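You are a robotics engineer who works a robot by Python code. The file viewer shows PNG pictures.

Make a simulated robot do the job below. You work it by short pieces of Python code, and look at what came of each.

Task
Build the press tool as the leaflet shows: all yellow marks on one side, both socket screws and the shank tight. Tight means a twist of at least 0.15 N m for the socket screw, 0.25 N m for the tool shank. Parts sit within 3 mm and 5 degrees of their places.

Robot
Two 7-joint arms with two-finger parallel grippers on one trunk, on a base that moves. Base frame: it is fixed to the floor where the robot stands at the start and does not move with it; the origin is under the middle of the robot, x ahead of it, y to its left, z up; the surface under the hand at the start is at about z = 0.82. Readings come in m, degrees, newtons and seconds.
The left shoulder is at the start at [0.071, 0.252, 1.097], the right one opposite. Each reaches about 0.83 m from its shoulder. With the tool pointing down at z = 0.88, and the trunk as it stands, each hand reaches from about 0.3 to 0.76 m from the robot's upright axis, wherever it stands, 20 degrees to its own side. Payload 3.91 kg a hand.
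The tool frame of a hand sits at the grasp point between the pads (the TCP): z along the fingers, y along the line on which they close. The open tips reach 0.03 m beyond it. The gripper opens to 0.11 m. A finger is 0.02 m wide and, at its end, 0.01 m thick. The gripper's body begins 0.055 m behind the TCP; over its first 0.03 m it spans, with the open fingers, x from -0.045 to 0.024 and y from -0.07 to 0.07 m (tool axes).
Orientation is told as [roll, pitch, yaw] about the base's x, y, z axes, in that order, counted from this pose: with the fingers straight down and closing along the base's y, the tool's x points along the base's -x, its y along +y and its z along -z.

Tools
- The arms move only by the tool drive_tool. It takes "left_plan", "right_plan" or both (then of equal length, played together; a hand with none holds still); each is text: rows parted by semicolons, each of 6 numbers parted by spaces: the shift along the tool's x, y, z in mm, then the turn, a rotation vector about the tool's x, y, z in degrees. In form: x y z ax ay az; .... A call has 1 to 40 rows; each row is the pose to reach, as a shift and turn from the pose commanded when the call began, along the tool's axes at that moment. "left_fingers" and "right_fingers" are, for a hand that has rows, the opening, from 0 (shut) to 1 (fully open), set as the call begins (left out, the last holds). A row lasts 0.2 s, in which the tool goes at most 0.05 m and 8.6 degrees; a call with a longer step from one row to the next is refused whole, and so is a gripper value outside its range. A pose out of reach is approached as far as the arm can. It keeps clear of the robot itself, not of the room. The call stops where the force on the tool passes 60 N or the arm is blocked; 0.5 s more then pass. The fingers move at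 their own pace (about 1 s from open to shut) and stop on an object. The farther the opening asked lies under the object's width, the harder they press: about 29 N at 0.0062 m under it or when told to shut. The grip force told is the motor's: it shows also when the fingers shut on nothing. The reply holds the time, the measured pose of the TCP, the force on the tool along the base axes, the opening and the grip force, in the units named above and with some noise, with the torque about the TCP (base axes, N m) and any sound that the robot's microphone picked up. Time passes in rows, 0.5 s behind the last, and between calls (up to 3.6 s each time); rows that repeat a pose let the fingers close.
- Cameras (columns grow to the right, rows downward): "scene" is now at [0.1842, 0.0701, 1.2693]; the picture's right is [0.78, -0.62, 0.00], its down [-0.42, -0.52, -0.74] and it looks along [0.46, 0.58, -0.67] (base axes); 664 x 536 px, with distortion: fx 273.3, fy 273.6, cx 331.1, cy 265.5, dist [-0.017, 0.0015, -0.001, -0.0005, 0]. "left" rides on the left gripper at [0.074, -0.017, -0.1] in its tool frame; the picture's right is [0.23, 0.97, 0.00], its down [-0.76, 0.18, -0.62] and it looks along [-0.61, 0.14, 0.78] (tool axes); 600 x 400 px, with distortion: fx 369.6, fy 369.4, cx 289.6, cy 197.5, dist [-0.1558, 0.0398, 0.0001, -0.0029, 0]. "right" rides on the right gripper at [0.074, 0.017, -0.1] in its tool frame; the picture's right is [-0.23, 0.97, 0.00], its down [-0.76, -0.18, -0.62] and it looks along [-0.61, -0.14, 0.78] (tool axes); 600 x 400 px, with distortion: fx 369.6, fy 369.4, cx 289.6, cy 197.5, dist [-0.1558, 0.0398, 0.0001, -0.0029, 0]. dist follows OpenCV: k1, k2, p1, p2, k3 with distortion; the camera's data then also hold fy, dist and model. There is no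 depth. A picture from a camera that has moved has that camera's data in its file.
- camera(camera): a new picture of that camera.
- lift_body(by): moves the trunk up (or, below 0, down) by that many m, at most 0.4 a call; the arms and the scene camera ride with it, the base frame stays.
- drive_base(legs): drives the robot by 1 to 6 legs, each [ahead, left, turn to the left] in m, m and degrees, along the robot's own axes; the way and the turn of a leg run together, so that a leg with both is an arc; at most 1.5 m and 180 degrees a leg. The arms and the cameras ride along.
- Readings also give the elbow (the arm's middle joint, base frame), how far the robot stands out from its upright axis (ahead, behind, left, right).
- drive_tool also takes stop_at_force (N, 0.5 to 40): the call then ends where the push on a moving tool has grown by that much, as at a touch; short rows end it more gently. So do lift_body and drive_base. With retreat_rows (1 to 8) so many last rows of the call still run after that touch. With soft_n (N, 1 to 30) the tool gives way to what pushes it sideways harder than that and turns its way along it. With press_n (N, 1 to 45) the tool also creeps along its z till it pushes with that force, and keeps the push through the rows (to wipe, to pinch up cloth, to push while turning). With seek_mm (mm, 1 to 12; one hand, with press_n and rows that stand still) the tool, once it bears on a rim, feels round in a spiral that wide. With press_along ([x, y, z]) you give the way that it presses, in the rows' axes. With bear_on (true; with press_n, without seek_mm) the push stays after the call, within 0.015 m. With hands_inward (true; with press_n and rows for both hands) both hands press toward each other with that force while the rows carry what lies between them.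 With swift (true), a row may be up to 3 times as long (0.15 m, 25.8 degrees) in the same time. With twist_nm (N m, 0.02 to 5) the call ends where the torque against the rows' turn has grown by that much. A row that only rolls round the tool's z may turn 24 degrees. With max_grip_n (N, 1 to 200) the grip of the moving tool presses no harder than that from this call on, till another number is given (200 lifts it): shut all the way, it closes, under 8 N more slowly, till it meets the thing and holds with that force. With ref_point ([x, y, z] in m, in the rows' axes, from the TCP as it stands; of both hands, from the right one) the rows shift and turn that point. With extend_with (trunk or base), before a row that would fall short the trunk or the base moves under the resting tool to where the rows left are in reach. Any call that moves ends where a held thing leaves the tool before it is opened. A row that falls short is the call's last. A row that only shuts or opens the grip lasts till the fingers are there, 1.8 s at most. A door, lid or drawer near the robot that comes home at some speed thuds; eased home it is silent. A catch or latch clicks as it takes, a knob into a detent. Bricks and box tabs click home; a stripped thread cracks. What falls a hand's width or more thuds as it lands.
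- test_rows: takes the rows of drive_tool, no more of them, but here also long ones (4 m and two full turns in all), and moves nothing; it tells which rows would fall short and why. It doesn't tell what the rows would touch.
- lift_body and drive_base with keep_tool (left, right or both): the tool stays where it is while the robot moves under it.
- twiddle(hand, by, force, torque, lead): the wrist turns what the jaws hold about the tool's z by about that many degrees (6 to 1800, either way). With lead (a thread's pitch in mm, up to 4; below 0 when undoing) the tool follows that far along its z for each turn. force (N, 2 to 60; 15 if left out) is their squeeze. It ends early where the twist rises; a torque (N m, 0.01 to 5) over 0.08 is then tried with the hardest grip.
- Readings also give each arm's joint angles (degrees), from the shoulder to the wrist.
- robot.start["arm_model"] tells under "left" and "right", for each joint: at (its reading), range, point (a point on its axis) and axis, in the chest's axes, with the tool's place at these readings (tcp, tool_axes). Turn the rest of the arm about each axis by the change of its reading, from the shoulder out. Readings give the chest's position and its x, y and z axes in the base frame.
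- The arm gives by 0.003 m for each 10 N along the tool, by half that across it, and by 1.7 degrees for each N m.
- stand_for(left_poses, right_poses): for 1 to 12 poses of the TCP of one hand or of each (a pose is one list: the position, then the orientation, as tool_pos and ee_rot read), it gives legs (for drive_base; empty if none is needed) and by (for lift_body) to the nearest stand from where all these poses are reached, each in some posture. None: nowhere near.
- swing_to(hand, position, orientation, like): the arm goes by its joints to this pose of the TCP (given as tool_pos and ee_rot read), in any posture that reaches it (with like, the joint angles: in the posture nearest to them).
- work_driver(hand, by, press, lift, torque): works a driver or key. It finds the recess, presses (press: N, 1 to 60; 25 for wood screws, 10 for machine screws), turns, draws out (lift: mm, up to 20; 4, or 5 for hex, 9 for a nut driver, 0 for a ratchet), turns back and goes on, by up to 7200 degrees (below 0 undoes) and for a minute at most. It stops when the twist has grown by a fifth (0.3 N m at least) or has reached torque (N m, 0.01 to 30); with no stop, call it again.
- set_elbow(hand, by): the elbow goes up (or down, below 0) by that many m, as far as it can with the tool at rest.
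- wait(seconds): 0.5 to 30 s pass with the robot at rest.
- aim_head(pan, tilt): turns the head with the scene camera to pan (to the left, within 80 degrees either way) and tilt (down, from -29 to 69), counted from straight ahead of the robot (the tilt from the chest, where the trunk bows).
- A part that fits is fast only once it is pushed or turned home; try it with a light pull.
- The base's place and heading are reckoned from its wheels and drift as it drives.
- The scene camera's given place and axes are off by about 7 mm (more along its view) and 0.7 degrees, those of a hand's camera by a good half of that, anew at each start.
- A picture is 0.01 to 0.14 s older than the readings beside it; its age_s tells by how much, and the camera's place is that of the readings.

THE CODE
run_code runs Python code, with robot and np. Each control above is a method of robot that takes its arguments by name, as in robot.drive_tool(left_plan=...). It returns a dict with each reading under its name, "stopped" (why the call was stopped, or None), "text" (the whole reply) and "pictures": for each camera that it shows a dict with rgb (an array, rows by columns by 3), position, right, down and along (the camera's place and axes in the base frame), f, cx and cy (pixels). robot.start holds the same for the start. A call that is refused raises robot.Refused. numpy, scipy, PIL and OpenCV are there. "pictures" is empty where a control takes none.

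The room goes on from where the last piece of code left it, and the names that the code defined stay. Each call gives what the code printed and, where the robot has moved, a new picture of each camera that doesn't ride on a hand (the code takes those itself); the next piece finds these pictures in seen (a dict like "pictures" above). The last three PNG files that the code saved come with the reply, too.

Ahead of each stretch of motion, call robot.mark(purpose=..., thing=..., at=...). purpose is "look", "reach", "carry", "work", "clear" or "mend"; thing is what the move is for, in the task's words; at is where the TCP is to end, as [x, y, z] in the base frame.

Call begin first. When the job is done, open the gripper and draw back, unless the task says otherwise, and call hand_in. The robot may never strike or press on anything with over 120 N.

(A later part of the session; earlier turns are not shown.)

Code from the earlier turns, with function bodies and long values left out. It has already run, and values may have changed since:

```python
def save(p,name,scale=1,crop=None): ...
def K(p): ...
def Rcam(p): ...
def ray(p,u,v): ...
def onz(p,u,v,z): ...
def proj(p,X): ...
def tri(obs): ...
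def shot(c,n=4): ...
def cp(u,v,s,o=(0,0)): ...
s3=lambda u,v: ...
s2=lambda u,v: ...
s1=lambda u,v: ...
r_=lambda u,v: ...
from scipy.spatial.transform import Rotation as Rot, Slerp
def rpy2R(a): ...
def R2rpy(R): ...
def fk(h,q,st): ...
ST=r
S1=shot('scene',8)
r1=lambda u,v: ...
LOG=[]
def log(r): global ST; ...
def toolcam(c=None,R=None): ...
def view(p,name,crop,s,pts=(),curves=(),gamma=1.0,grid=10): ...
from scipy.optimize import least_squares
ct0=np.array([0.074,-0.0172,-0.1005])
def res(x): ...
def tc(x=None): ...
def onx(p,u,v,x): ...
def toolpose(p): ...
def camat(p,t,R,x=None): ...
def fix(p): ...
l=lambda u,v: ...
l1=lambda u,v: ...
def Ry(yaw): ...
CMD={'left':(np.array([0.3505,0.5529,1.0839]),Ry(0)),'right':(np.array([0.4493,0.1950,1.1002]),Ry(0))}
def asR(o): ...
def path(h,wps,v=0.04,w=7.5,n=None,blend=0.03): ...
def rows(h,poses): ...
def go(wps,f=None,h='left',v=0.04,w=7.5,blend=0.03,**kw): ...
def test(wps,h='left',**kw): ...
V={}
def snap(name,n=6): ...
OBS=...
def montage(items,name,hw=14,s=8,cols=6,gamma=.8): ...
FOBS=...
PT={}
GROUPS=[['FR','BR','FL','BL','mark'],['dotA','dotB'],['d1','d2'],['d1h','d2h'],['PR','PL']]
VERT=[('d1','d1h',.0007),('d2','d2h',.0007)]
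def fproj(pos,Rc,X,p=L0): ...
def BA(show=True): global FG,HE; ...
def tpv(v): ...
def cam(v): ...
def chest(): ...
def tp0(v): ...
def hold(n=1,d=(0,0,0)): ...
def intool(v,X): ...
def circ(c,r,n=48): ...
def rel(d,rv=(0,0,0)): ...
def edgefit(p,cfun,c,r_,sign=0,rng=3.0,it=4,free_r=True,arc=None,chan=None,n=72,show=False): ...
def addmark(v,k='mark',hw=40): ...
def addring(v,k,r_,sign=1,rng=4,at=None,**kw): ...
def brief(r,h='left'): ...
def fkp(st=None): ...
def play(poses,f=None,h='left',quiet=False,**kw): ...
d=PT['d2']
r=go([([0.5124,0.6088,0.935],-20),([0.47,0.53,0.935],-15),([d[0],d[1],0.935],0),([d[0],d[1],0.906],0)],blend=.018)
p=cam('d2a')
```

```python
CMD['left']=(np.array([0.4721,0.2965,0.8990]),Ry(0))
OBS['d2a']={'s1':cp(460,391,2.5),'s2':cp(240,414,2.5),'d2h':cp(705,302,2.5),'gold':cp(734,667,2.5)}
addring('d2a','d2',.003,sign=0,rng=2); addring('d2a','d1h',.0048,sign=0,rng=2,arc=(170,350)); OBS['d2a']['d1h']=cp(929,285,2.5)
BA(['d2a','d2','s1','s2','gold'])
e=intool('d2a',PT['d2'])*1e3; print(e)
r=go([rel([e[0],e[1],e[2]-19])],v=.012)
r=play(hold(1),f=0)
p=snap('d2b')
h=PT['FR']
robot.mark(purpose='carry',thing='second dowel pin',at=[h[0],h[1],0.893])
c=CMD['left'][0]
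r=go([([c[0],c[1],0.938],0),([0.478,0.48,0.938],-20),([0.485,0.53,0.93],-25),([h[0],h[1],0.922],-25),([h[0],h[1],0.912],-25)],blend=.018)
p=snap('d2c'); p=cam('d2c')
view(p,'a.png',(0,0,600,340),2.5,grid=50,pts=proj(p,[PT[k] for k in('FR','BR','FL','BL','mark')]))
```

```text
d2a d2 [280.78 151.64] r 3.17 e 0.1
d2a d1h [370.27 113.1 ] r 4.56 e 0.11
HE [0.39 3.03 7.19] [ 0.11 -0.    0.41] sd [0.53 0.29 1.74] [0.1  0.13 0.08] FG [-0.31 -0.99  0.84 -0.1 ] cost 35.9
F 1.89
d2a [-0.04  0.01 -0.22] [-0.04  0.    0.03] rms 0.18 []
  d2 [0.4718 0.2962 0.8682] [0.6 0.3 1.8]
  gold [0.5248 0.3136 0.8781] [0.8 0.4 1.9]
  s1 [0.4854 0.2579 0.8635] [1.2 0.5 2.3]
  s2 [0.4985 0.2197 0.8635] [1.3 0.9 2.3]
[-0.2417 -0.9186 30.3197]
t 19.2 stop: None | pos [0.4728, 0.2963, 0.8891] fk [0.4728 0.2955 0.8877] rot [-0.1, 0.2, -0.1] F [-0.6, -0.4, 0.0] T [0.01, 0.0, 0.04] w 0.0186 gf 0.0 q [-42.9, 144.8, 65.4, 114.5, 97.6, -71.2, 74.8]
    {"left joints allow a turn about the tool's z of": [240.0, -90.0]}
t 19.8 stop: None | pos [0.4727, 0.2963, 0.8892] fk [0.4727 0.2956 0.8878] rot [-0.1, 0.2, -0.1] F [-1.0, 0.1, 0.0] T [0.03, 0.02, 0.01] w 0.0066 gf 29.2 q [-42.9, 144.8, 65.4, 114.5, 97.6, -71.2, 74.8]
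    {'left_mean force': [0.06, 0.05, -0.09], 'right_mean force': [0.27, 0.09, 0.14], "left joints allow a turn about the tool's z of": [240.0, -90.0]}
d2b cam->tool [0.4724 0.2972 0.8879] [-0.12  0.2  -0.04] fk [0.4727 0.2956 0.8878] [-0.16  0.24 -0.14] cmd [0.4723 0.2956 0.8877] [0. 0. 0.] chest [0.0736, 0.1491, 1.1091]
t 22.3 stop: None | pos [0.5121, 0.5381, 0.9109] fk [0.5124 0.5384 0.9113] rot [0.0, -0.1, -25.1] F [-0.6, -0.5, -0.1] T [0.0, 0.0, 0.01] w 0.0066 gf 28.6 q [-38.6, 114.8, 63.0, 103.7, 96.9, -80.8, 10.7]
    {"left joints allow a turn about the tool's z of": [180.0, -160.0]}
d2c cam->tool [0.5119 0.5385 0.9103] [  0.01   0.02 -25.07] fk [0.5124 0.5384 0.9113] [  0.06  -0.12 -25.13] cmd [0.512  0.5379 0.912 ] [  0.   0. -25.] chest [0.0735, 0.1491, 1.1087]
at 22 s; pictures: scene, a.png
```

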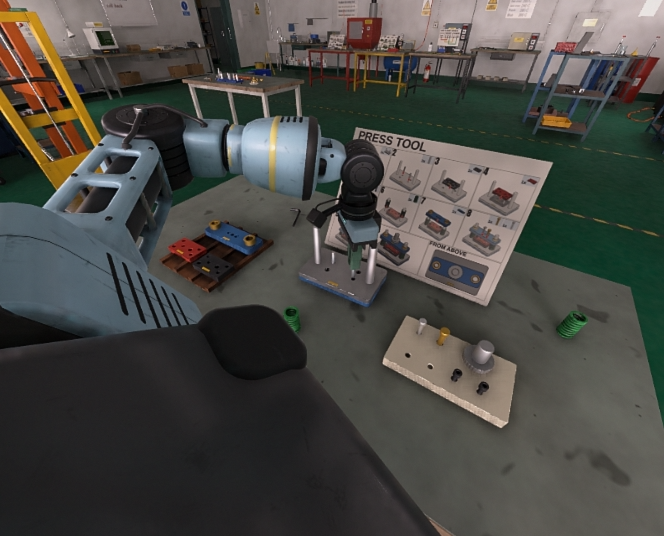

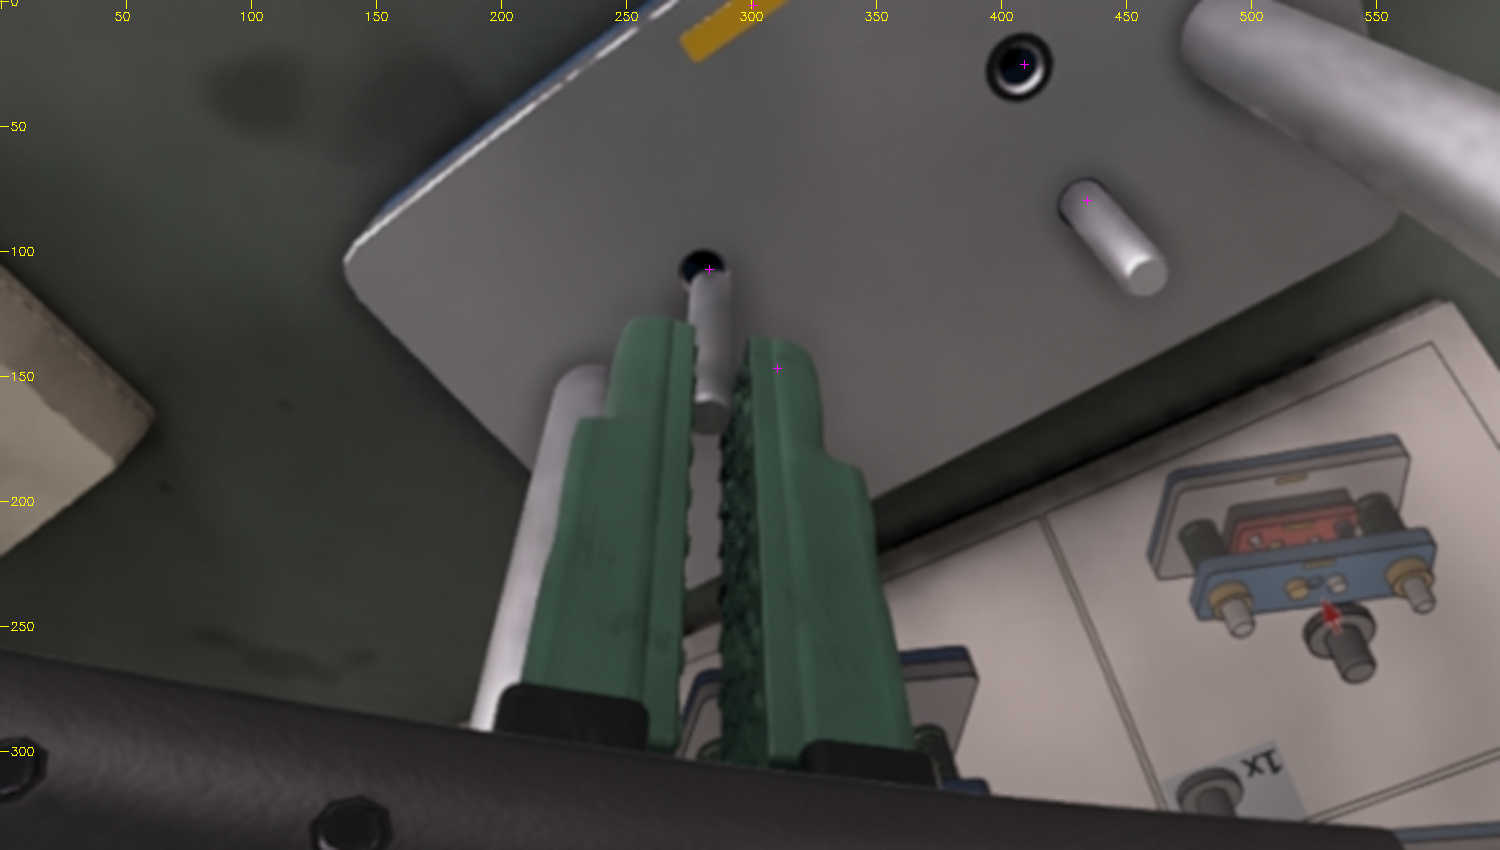

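```python
addring('d2c','FL',.0058); addring('d2c','FR',.0047,at=(280.5,108.5),arc=(160,350),free_r=False,rng=2)
for v in('d1c','d1d','d1e'): addring(v,'FR',.0047,sign=0,rng=1.5,arc=(200,100))
addring('d1c','BL',.0047,sign=0,rng=1.5)
PT['DL']=PT['BL']+[0,0,.032]; addring('d2c','DL',.003,sign=0,at=cp(1146,278,2.5),rng=2); OBS['d1e']['DL']=(282.8,166.3); VERT.append(('DL','BL',.0005))
BA(['d2c','FR','BL','DL'])
print('hole',intool('d2c',PT['FR'])*1e3,'pillar',intool('d2c',PT['PR'])*1e3)
p=cam('d2c'); view(p,'a.png',(240,80,330,190),10,curves=[proj(tc(),circ([0.0005,-.0002,z],r_)) for z,r_ in((.0195,.003),(.0635,.003),(.062,.004))]+[proj(p,circ(PT['FR'],.0047))])
```

```text
d2c FL [407.3   26.69] r 5.87 e 0.09
d2c FR [280.65 108.92] r 4.7 e 0.2
d1c FR [149.49 115.83] r 4.84 e 0.1
d1d FR [139.68 126.92] r 4.69 e 0.2
d1e FR [129.06 145.14] r 4.82 e 0.12
d1c BL [283.14  98.19] r 4.8 e 0.1
d2c DL [458.73 110.84] r 3.2 e 0.11
HE [0.53 3.12 7.14] [ 0.14 -0.01  0.43] sd [0.52 0.29 1.73] [0.09 0.13 0.08] FG [-0.3  -0.94  0.87 -0.06] cost 40.5
F 1.86
d2c [-0.19  0.78 -0.48] [0.01 0.   0.01] rms 0.22 []
  BL [0.5121 0.6099 0.8414] [0.5 0.4 1.8]
  DL [0.5115 0.6098 0.8744] [0.6 0.3 1.8]
  FR [0.512  0.5375 0.8415] [0.5 0.3 1.8]
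hole [-0.3612 -1.6399 69.3077] pillar [-34.7997 -15.729  -32.4319]
at 22 s; pictures: a.png
```

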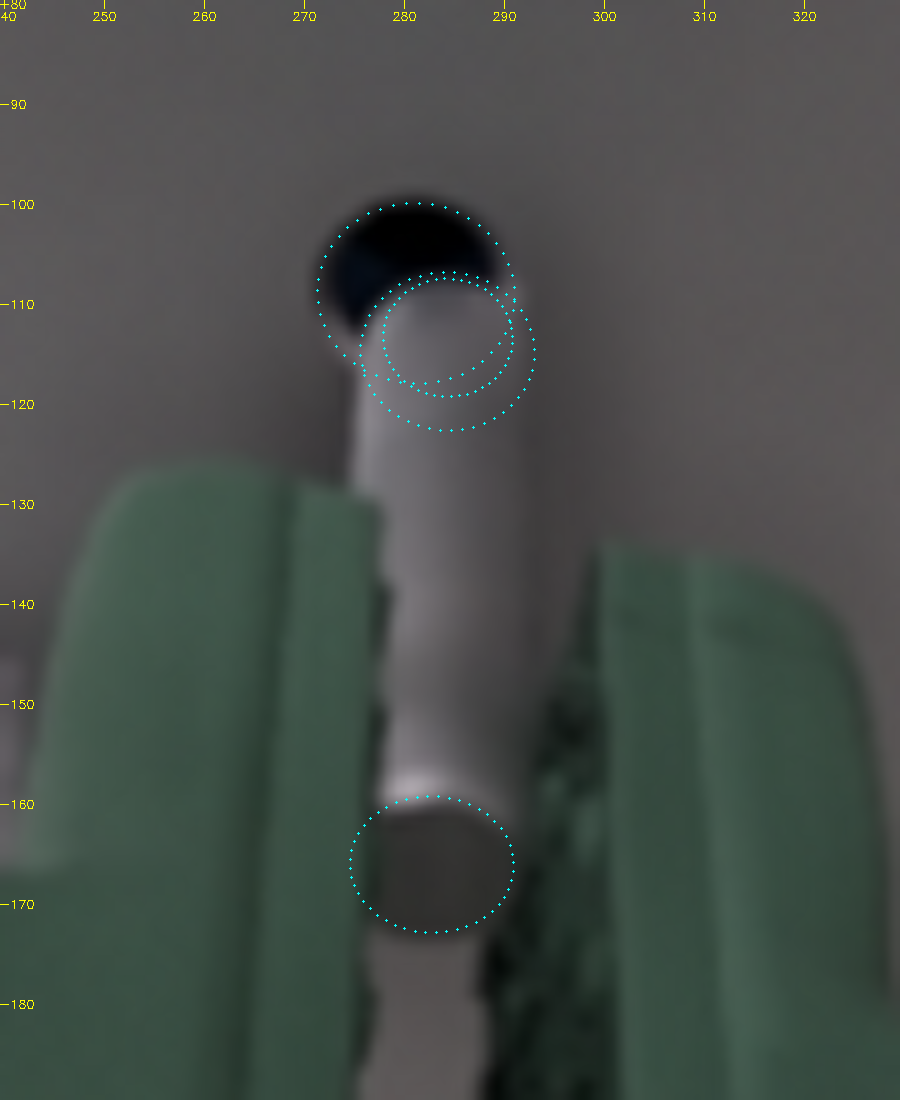

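```python
r=play([rel([-.4,-1.3,z]) for z in (2,4.5,7,10,13,16,18,20,22,23.5)],stop_at_force=8)
p=snap('d2d'); addring('d2d','FL',.0058); addring('d2d','DL',.0032,sign=0,rng=4)
PT['DR']=PT['FR']+[0,0,.033]; addring('d2d','DR',.0032,sign=0,at=(283,167.5),rng=2,free_r=False,arc=(230,130)); VERT.append(('DR','FR',.0005)); BA(['d2d','DR','DL','FR','BL'])
p=cam('d2d'); view(p,'a.png',(200,10,540,250),4,curves=[proj(p,circ(PT[k],r_)) for k,r_ in(('FR',.005),('DR',.003),('FL',.006),('DL',.003))])
```

```text
t 24.8 stop: stopped in row 10 (left hand): the force on the tool changed by as much as was asked; the commanded pose now lies on the row's line, as far along as the tool got | pos [0.5109, 0.5368, 0.8933] fk [0.5126 0.5369 0.8939] rot [0.0, -0.1, -25.1] F [0.0, 0.0, 0.9] T [0.05, -0.02, -0.01] w 0.0066 gf 28.9 q [-39.9, 115.2, 61.6, 103.8, 95.8, -78.3, 11.3]
    {"left joints allow a turn about the tool's z of": [180.0, -160.0]}
d2d cam->tool [0.5123 0.5365 0.8937] [  0.11  -0.04 -25.14] fk [0.5126 0.5369 0.8939] [  0.17  -0.14 -25.  ] cmd [0.5126 0.5369 0.8939] [  0.   0. -25.] chest [0.0736, 0.149, 1.1086]
d2d FL [424.09  38.02] r 5.9 e 0.09
d2d DL [481.21 133.04] r 3.19 e 0.11
d2d DR [282.66 167.2 ] r 3.2 e 0.2
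HE [0.66 3.17 7.17] [ 0.15 -0.06  0.45] sd [0.52 0.28 1.73] [0.09 0.12 0.08] FG [-0.3  -0.94  0.87 -0.05] cost 42.4
F 1.86
d2d [-0.67  0.19 -0.42] [-0.01  0.01  0.02] rms 0.06 []
  BL [0.5123 0.6098 0.8416] [0.5 0.4 1.8]
  DL [0.5116 0.6098 0.8746] [0.6 0.3 1.8]
  DR [0.5121 0.5371 0.8737] [0.7 0.4 1.9]
  FR [0.5122 0.5374 0.8416] [0.5 0.3 1.8]
at 25 s; pictures: scene, a.png
```

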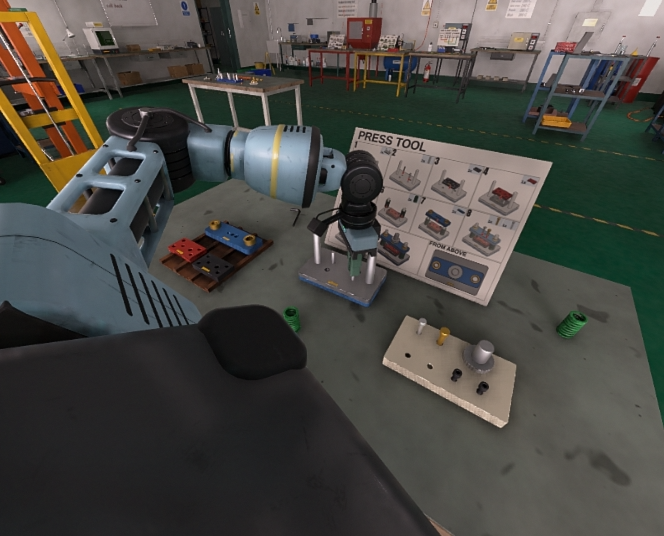

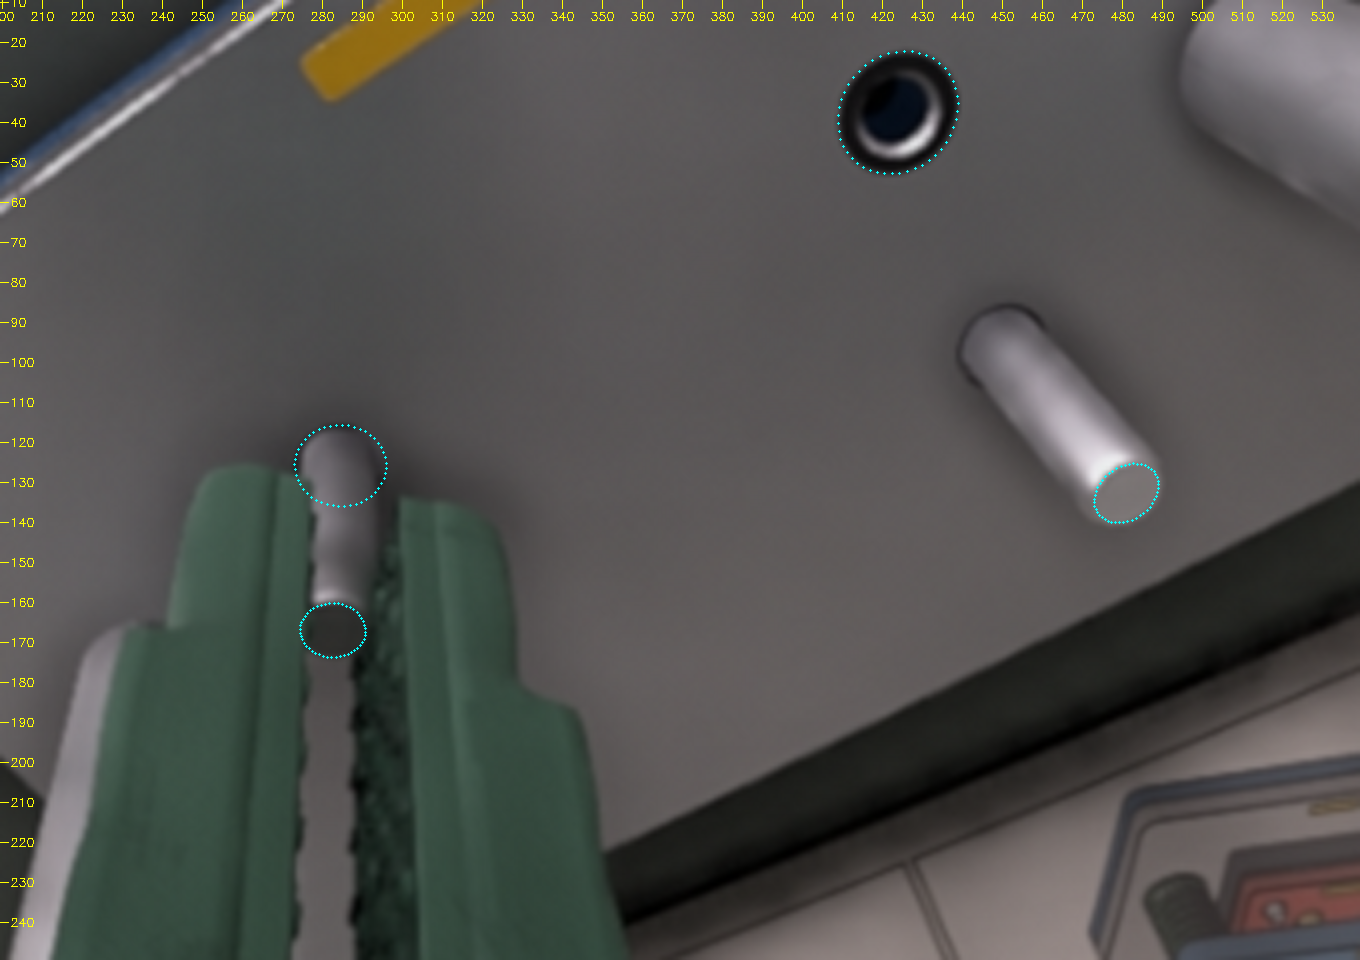

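```python
# calibrate scene camera on known points
s2=lambda u,v:cp(u,v,6,(150,200)); s3=lambda u,v:cp(u,v,6,(370,290))
SO={'FL':s2(1061,413),'BL':s2(1093,372),'BR':s2(1248,430),'FR':s2(1215,469),'mark':s2(1095,497),'PL':s2(997,156),'PR':s2(1341,267),'spr1':s2(843,668),'d1':s3(239,337),'d2':s3(381,405),'gold':s3(449,243),'silver':s3(315,181),'s1':s3(526,491),'s2':s3(684,571)}
def sc(x):
    q=dict(S1); R=Rot.from_rotvec(x[3:]).as_matrix()@Rcam(S1); q.update(position=S1['position']+x[:3],right=R[:,0],down=R[:,1],along=R[:,2]); return q
s=least_squares(lambda x:np.r_[(proj(sc(x),[PT[k] for k in SO])-np.array(list(SO.values()))).ravel()/.4,x[:3]/.012,x[3:]/.015],np.zeros(6),x_scale=1e-3); print(s.x,np.abs(s.fun).max()); SC=sc(s.x)
c1=cam('L1')
for n,a,b in[('kFR',(1302,12),(403,433)),('kBig',(1341,45),(398,401)),('kSm',(1416,44),(348,373)),('kBR',(1286,85),(458,397)),('kBL',(1451,83),(349,335)),('bushR',(1291,328),(595,229)),('bmid',(1422,308),(492,205)),('bmark',(1439,263),(455,230))]:
    print(n,tri([(c1,)+cp(*a,2.5),(SC,)+s2(*b)]))
for n,b in [('kFL',(291,376)),('rFL',(141,276)),('rBL',(197,243)),('rFR',(239,327)),('rBR',(292,296))]: print(n,onz(SC,*s2(*b),.848 if n[0]=='k' else .843))
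print('bushL',onz(SC,*s2(385,135),.862),'spr2',onz(SC,*s3(1250,157),.868),onz(SC,*s3(1170,250),.82),'shank',onz(SC,*s3(697,333),.895))
t,R=tpv('L1')
cc=tc(); Rc=Rcam(cc); box=[t+R@(ct0+Rc@[a*.021,b*.021,c]) for a in(-1,1) for b in(-1,1) for c in(0,-.023)]
body=[t+R@[x,y,-.055] for x in(.024,-.024,-.045) for y in(-.07,.07)]
view(SC,'a.png',(150,70,340,250),6,pts=proj(SC,box+body),gamma=.6)
```

```text
[-0.0085  0.0007  0.0081  0.0023 -0.0063  0.0013] 1.6006039423442076
kFR (array([0.2777, 0.7504, 0.8406]), [np.float64(0.1), np.float64(0.1)])
kBig (array([0.2835, 0.7729, 0.8383]), [np.float64(0.3), np.float64(0.3)])
kSm (array([0.2738, 0.8018, 0.8387]), [np.float64(0.2), np.float64(0.2)])
kBR (array([0.3029, 0.7586, 0.8397]), [np.float64(0.4), np.float64(0.4)])
kBL (array([0.282 , 0.8229, 0.8409]), [np.float64(0.7), np.float64(0.7)])
bushR (array([0.3872, 0.8015, 0.8596]), [np.float64(0.9), np.float64(0.9)])
bmid (array([0.3671, 0.8723, 0.8423]), [np.float64(0.3), np.float64(0.3)])
bmark (array([0.3473, 0.8695, 0.8387]), [np.float64(0.3), np.float64(0.3)])
kFL [0.2538 0.8016 0.848 ]
rFL [0.2254 0.9155 0.843 ]
rBL [0.2519 0.9252 0.843 ]
rFR [0.2478 0.8533 0.843 ]
rBR [0.2724 0.8605 0.843 ]
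bushL [0.3435 0.9267 0.862 ] spr2 [0.7601 0.1748 0.868 ] [0.7602 0.1729 0.82  ] shank [0.5383 0.251  0.895 ]
at 25 s; pictures: a.png
```

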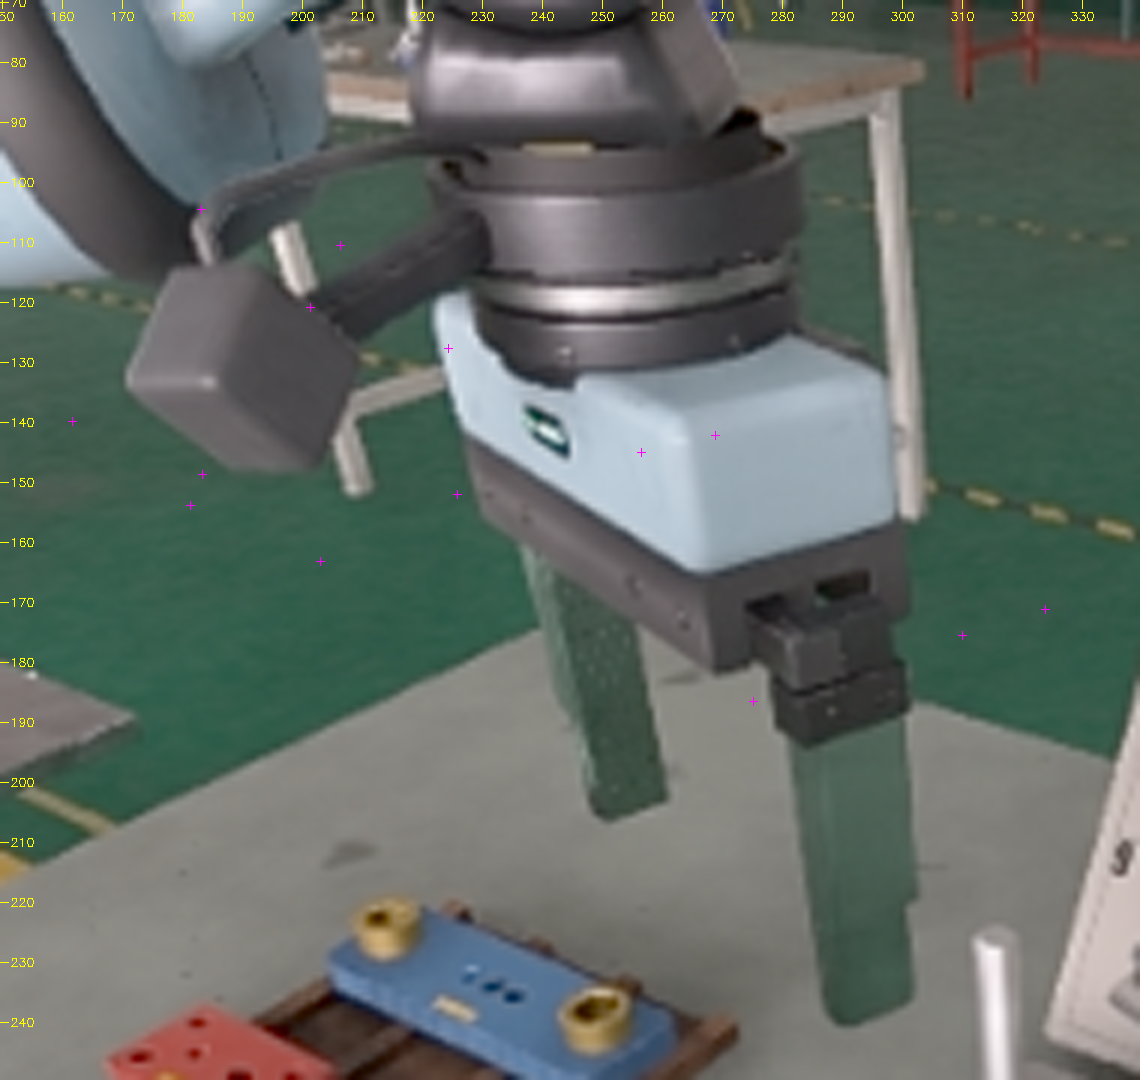

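```python
robot.mark(purpose='clear',thing='second dowel pin',at=[0.512,0.537,0.94])
r=play(hold(1),f=0.17,quiet=True)
robot.mark(purpose='reach',thing='black die plate',at=[0.280,0.787,0.862])
r=go([([0.512,0.537,0.945],-25),([0.42,0.58,0.985],-40),([0.28,0.787,0.945],-71),([0.28,0.787,0.90],-71)],f=0.72,blend=.025)
p=snap('k1'); p=cam('k1')
view(p,'a.png',(0,0,600,340),2.5,grid=50)
```

```text
t 28.7 stop: None | pos [0.2787, 0.7841, 0.8979] fk [0.2789 0.7849 0.8977] rot [-0.3, -0.1, -71.1] F [0.4, 0.2, 0.4] T [0.02, -0.03, 0.0] w 0.0793 gf 0.0 q [-39.0, 64.0, 76.1, 107.3, 83.0, -97.9, -79.1]
    {"left joints allow a turn about the tool's z of": [90.0, -250.0]}
k1 cam->tool [0.278  0.7839 0.8976] [ -0.13  -0.06 -71.06] fk [0.2789 0.7849 0.8977] [ -0.15  -0.18 -71.05] cmd [0.28  0.787 0.9  ] [  0.   0. -71.] chest [0.0732, 0.1494, 1.1099]
at 29 s; pictures: scene, a.png
```

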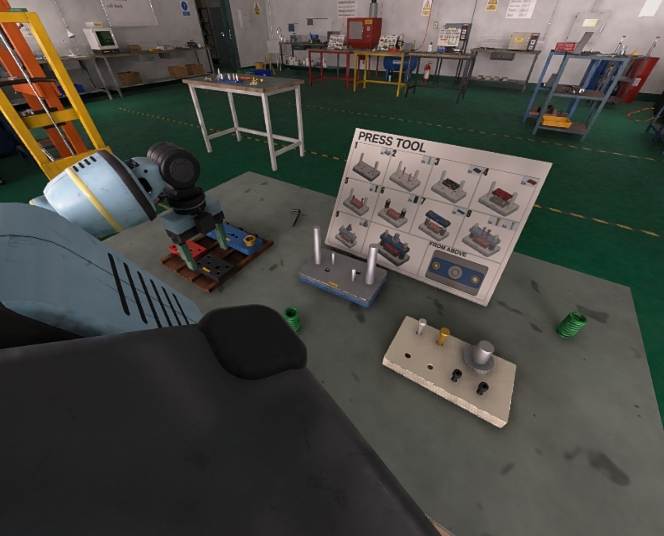

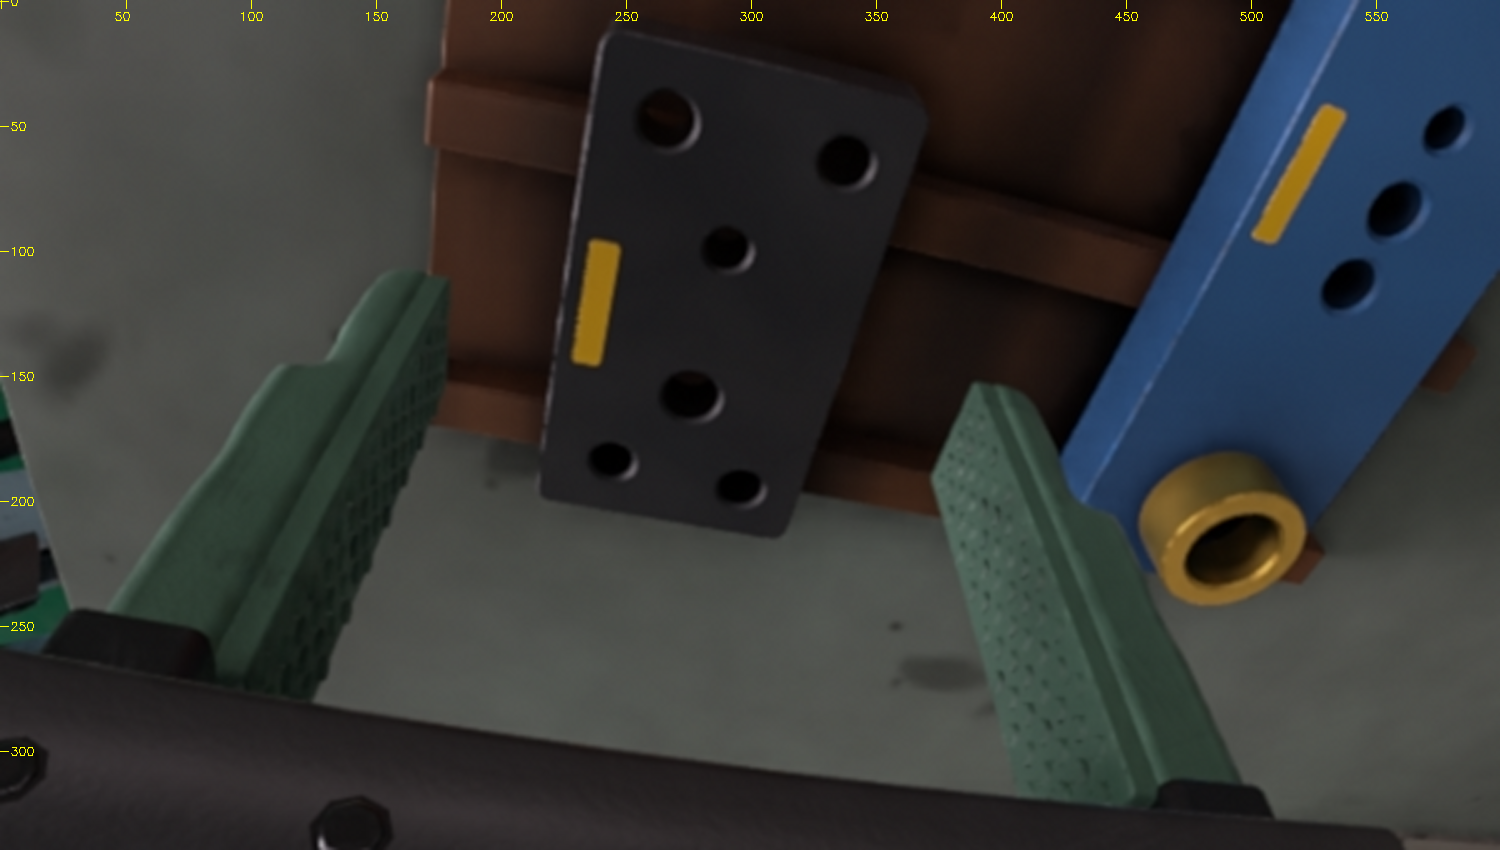

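```python
init={'kFL':((669,120),None,.0053),'kBL':((846,162),(1451,83),.005),'kFR':((613,461),(1302,12),.005),'kBR':((741,488),(1286,85),.0053),'kSm':((728,250),(1416,44),.0047),'kBig':((692,397),(1341,45),.006)}
for k,(a,b,rr) in init.items():
    PT[k]=onz(cam('k1'),*cp(*a,2.5),.842); addring('k1',k,rr,sign=0,rng=2)
    OBS['k1'][k]=cp(*a,2.5)
    if b: OBS['L1'][k]=cp(*b,2.5)
for k,a,b in [('bSm',(1448,129),(1454,307)),('bMid',(1398,210),(1423,309)),('bBig',(1351,286),(1392,311)),('bmark',(1299,173),(1439,263))]:
    PT[k]=onz(cam('k1'),*cp(*a,2.5),.844); OBS['k1'][k]=cp(*a,2.5); OBS['L1'][k]=cp(*b,2.5)
addmark('k1','bmark'); addmark('L1','bmark',20)
PT['kmark']=onz(cam('k1'),*cp(596,302,2.5),.842); addmark('k1','kmark')
OBS['k1']['bushR']=cp(1235,549,2.5); OBS['L1']['bushR']=cp(1292,331,2.5); OBS['k1']['dotA']=cp(896,626,2.5)
GROUPS+=[list(init)+['kmark'],['bSm','bMid','bBig','bmark']]
FOBS+=[(.03965,1,1,389.8,152),(.03965,-1,1,372,191),(.03965,1,-1,179.6,111.5)]
montage([(v+' '+k,V[v],uv) for v in ('k1','L1') for k,uv in OBS[v].items() if k[0] in 'kb'],'a.png',hw=18,s=7,cols=6,gamma=.5)
BA(['k1','L1']+[k for k in OBS['k1']])
```

```text
k1 kFL [266.49  48.32] r 5.36 e 0.18
k1 kBL [338.26  65.38] r 4.9 e 0.2
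k1 kFR [244.54 184.75] r 5.0 e 0.11
k1 kBR [296.01 195.64] r 5.2 e 0.1
k1 kSm [290.64 100.19] r 4.58 e 0.2
k1 kBig [276.19 158.86] r 6.12 e 0.2
k1 bmark [519.33  69.06]
L1 bmark [575.27 104.92]
k1 kmark [237.77 120.76]
HE [0.28 3.31 7.35] [ 0.14 -0.02  0.54] sd [0.48 0.26 1.72] [0.08 0.11 0.07] FG [-0.31 -0.92  0.79 -0.2 ] cost 50.6
F 2.01
L1 [-0.3   0.62  0.4 ] [-0.   -0.    0.04] rms 0.25 [('bushR', array([0.2, 1.1]))]
k1 [-0.43 -0.11 -0.25] [ 0.01  0.01 -0.02] rms 0.09 []
  bBig [0.3714 0.8534 0.8477] [0.6 0.6 1.8]
  bMid [0.3665 0.8677 0.8477] [0.6 0.6 1.8]
  bSm [0.3617 0.8818 0.8478] [0.6 0.6 1.8]
  bmark [0.3459 0.861  0.8477] [0.6 0.6 1.8]
  bushR [0.3892 0.8034 0.8601] [0.6 0.5 1.8]
  dotA [0.3753 0.7193 0.8196] [0.5 0.5 1.7]
  kBL [0.2823 0.8194 0.8459] [0.5 0.5 1.8]
  kBR [0.3031 0.7549 0.8459] [0.5 0.5 1.7]
  kBig [0.284  0.7682 0.8459] [0.5 0.5 1.7]
  kFL [0.2552 0.8104 0.8459] [0.5 0.5 1.8]
  kFR [0.2784 0.7474 0.8459] [0.5 0.5 1.7]
  kSm [0.2744 0.7966 0.8459] [0.5 0.5 1.8]
  kmark [0.2599 0.7762 0.8459] [0.5 0.5 1.8]
at 29 s; pictures: a.png
```

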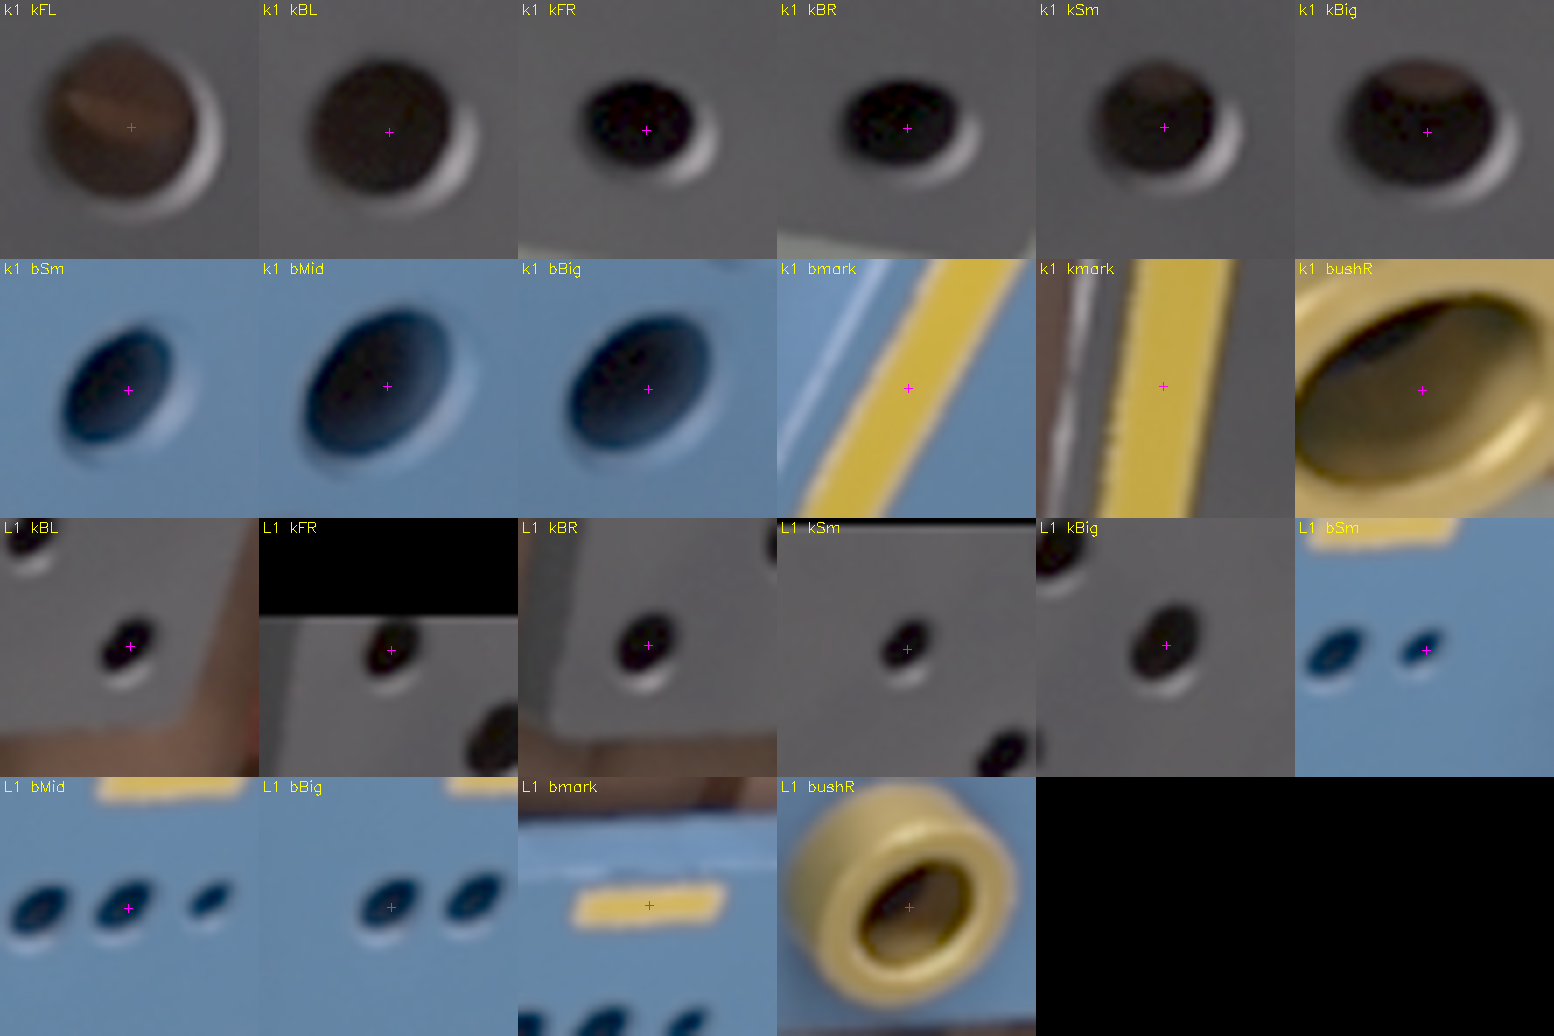

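```python
def rigid2(A,B):
    A=np.array(A)[:,:2];B=np.array(B)[:,:2];a=A-A.mean(0);b=B-B.mean(0)
    th=np.arctan2((a[:,0]*b[:,1]-a[:,1]*b[:,0]).sum(),(a*b).sum()); R=np.array([[np.cos(th),-np.sin(th)],[np.sin(th),np.cos(th)]]); t=B.mean(0)-R@A.mean(0)
    return np.degrees(th),R,t,np.abs(A@R.T+t-B).max()
H=['FL','BL','FR','BR']
th,Rr,tt,e=rigid2([PT['k'+k] for k in H],[PT[k] for k in H]); kc=(PT['kSm']+PT['kBig'])/2
print(th,e,'centre on base',Rr@kc[:2]+tt,(PT['PL']+PT['PR'])/2, PT['PL'],PT['PR'])
c=cam('k1'); e1=[onz(c,*cp(*q,2.5),.8455) for q in((597,60),(542,470),(922,135),(790,520))]; print(e1,[np.degrees(np.arctan2(-(a-b)[0],(a-b)[1])) for a,b in(e1[:2],e1[2:])])
e=intool('k1',kc)*1e3; print(e)
def sync(v):
    t,R=tpv(v); CMD['left']=(t,CMD['left'][1])
sync('k1')
r=go([([kc[0],kc[1],0.885],-71.3),([kc[0],kc[1],0.8645],-71.3)],v=.02,blend=.008,f=.62)
r=play(hold(1),f=0)
p=snap('k2'); p=cam('k2'); view(p,'a.png',(150,20,420,290),4,pts=proj(p,[PT[k] for k in init]),gamma=.6)
```

```text
3.130483392104591 0.0003449959540854364 centre on base [0.5114 0.5724] [0.5119 0.5731 0.9433] [0.4864 0.6363 0.9434] [0.5374 0.51   0.9433]
[array([0.2415, 0.8127, 0.8455]), array([0.2674, 0.7377, 0.8455]), array([0.29  , 0.8294, 0.8455]), array([0.3164, 0.7528, 0.8455])] [np.float64(19.096008023527958), np.float64(18.99541853025713)]
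[-2.2994  0.1214 51.5863]
t 30.0 stop: None | pos [0.281, 0.7834, 0.8665] fk [0.2801 0.7843 0.8656] rot [-0.3, -0.1, -71.1] F [-0.2, 0.9, -0.2] T [0.0, 0.0, -0.01] w 0.068 gf 0.0 q [-39.1, 63.8, 70.7, 106.8, 81.3, -92.7, -79.0]
    {"left joints allow a turn about the tool's z of": [90.0, -250.0]}
t 31.0 stop: None | pos [0.2807, 0.7833, 0.8665] fk [0.2807 0.7838 0.8659] rot [0.1, -0.1, -71.6] F [0.1, 0.9, -0.2] T [-0.02, 0.04, 0.0] w 0.052 gf 29.4 q [-39.0, 63.7, 70.7, 107.1, 81.1, -92.6, -79.4]
    {'left_mean force': [-0.27, 0.22, 0.21], 'right_mean force': [-0.2, 0.13, 0.1], "left joints allow a turn about the tool's z of": [90.0, -250.0]}
k2 cam->tool [0.2807 0.7835 0.8644] [  0.03  -0.   -71.6 ] fk [0.2807 0.7838 0.8659] [  0.03   0.03 -71.56] cmd [0.2792 0.7824 0.8645] [  0.    0.  -71.3] chest [0.0733, 0.1495, 1.1099]
at 31 s; pictures: scene, a.png
```

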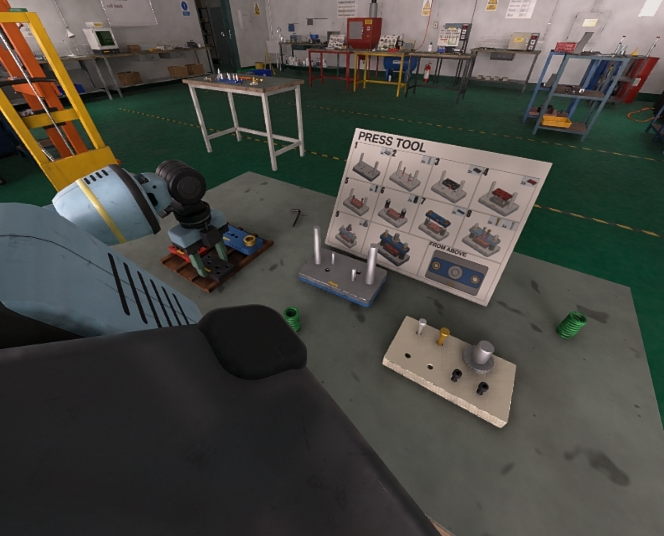

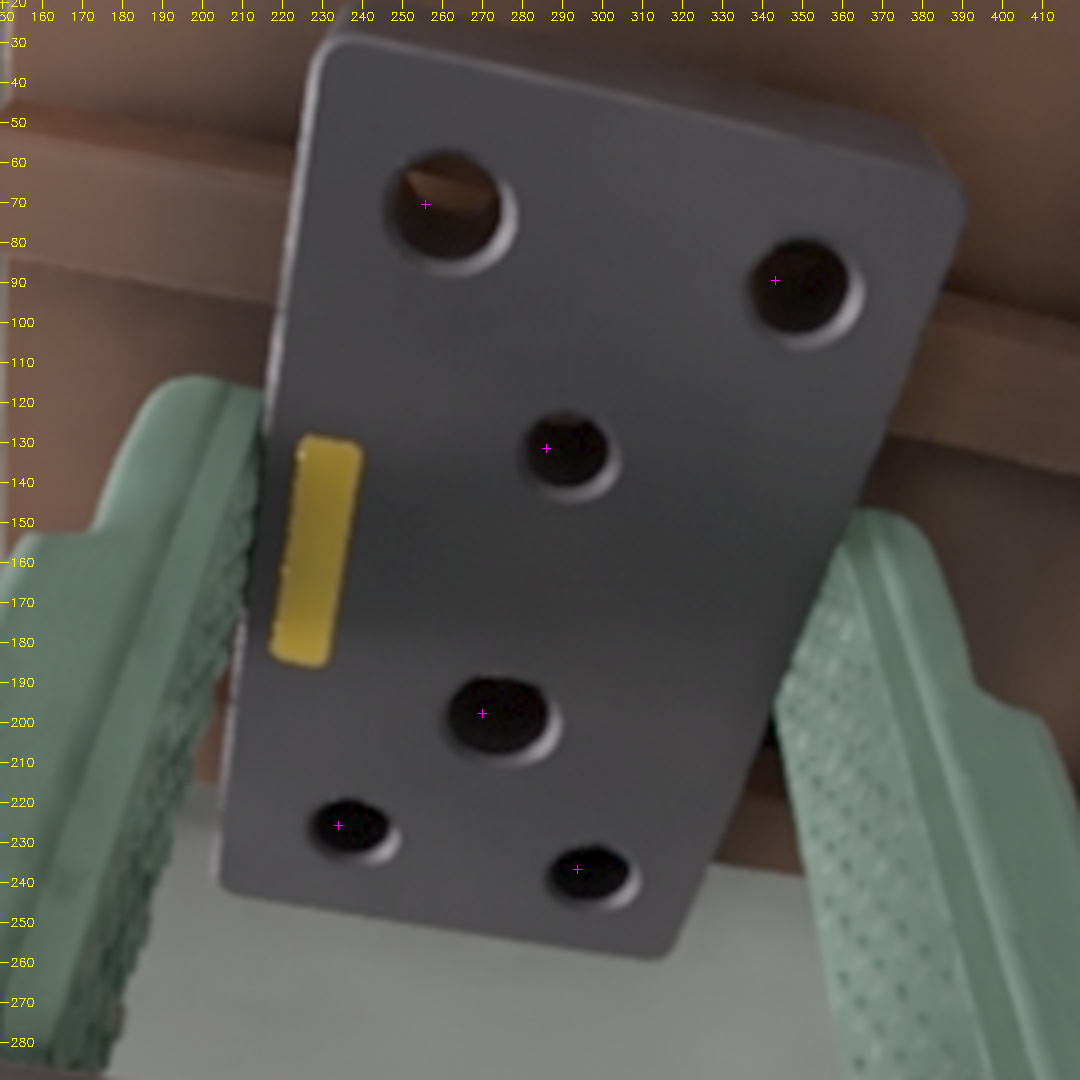

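```python
BC=np.array([0.5116,0.5728,0.0]); BY=22.0
uu=np.array([-np.sin(np.radians(BY)),np.cos(np.radians(BY)),0]); vv=np.array([np.cos(np.radians(BY)),np.sin(np.radians(BY)),0])
def B(u,v,z): return BC+uu*u/1000+vv*v/1000+[0,0,z]
CMD['left']=(np.array([0.2803,0.7838,0.8657]),CMD['left'][1])
robot.mark(purpose='carry',thing='black die plate',at=list(B(0,0,0.875)))
r=go([([0.2803,0.7838,0.93],-71.3),(B(0,-80,0.93),-68),(B(0,0,0.926),-68),(B(0,0,0.914),-68)],blend=.03,v=.035)
p=snap('k3'); p=cam('k3'); view(p,'a.png',(0,0,600,340),2.5,grid=50,pts=proj(p,[PT[k] for k in('DL','DR','mark','FL','BR')]),gamma=.7)
```

```text
t 34.5 stop: None | pos [0.5106, 0.5725, 0.9132] fk [0.5115 0.5738 0.9143] rot [-0.2, 0.0, -68.3] F [0.0, 0.4, -5.4] T [0.02, 0.01, -0.02] w 0.052 gf 29.1 q [-42.5, 111.1, 68.7, 100.8, 95.4, -84.3, -37.8]
    {"left joints allow a turn about the tool's z of": [130.0, -210.0]}
k3 cam->tool [0.5117 0.5723 0.9134] [ -0.11  -0.   -68.3 ] fk [0.5115 0.5738 0.9143] [ -0.2    0.03 -68.23] cmd [0.5116 0.5728 0.914 ] [  0.   0. -68.] chest [0.0737, 0.1507, 1.1093]
at 34 s; pictures: scene, a.png
```

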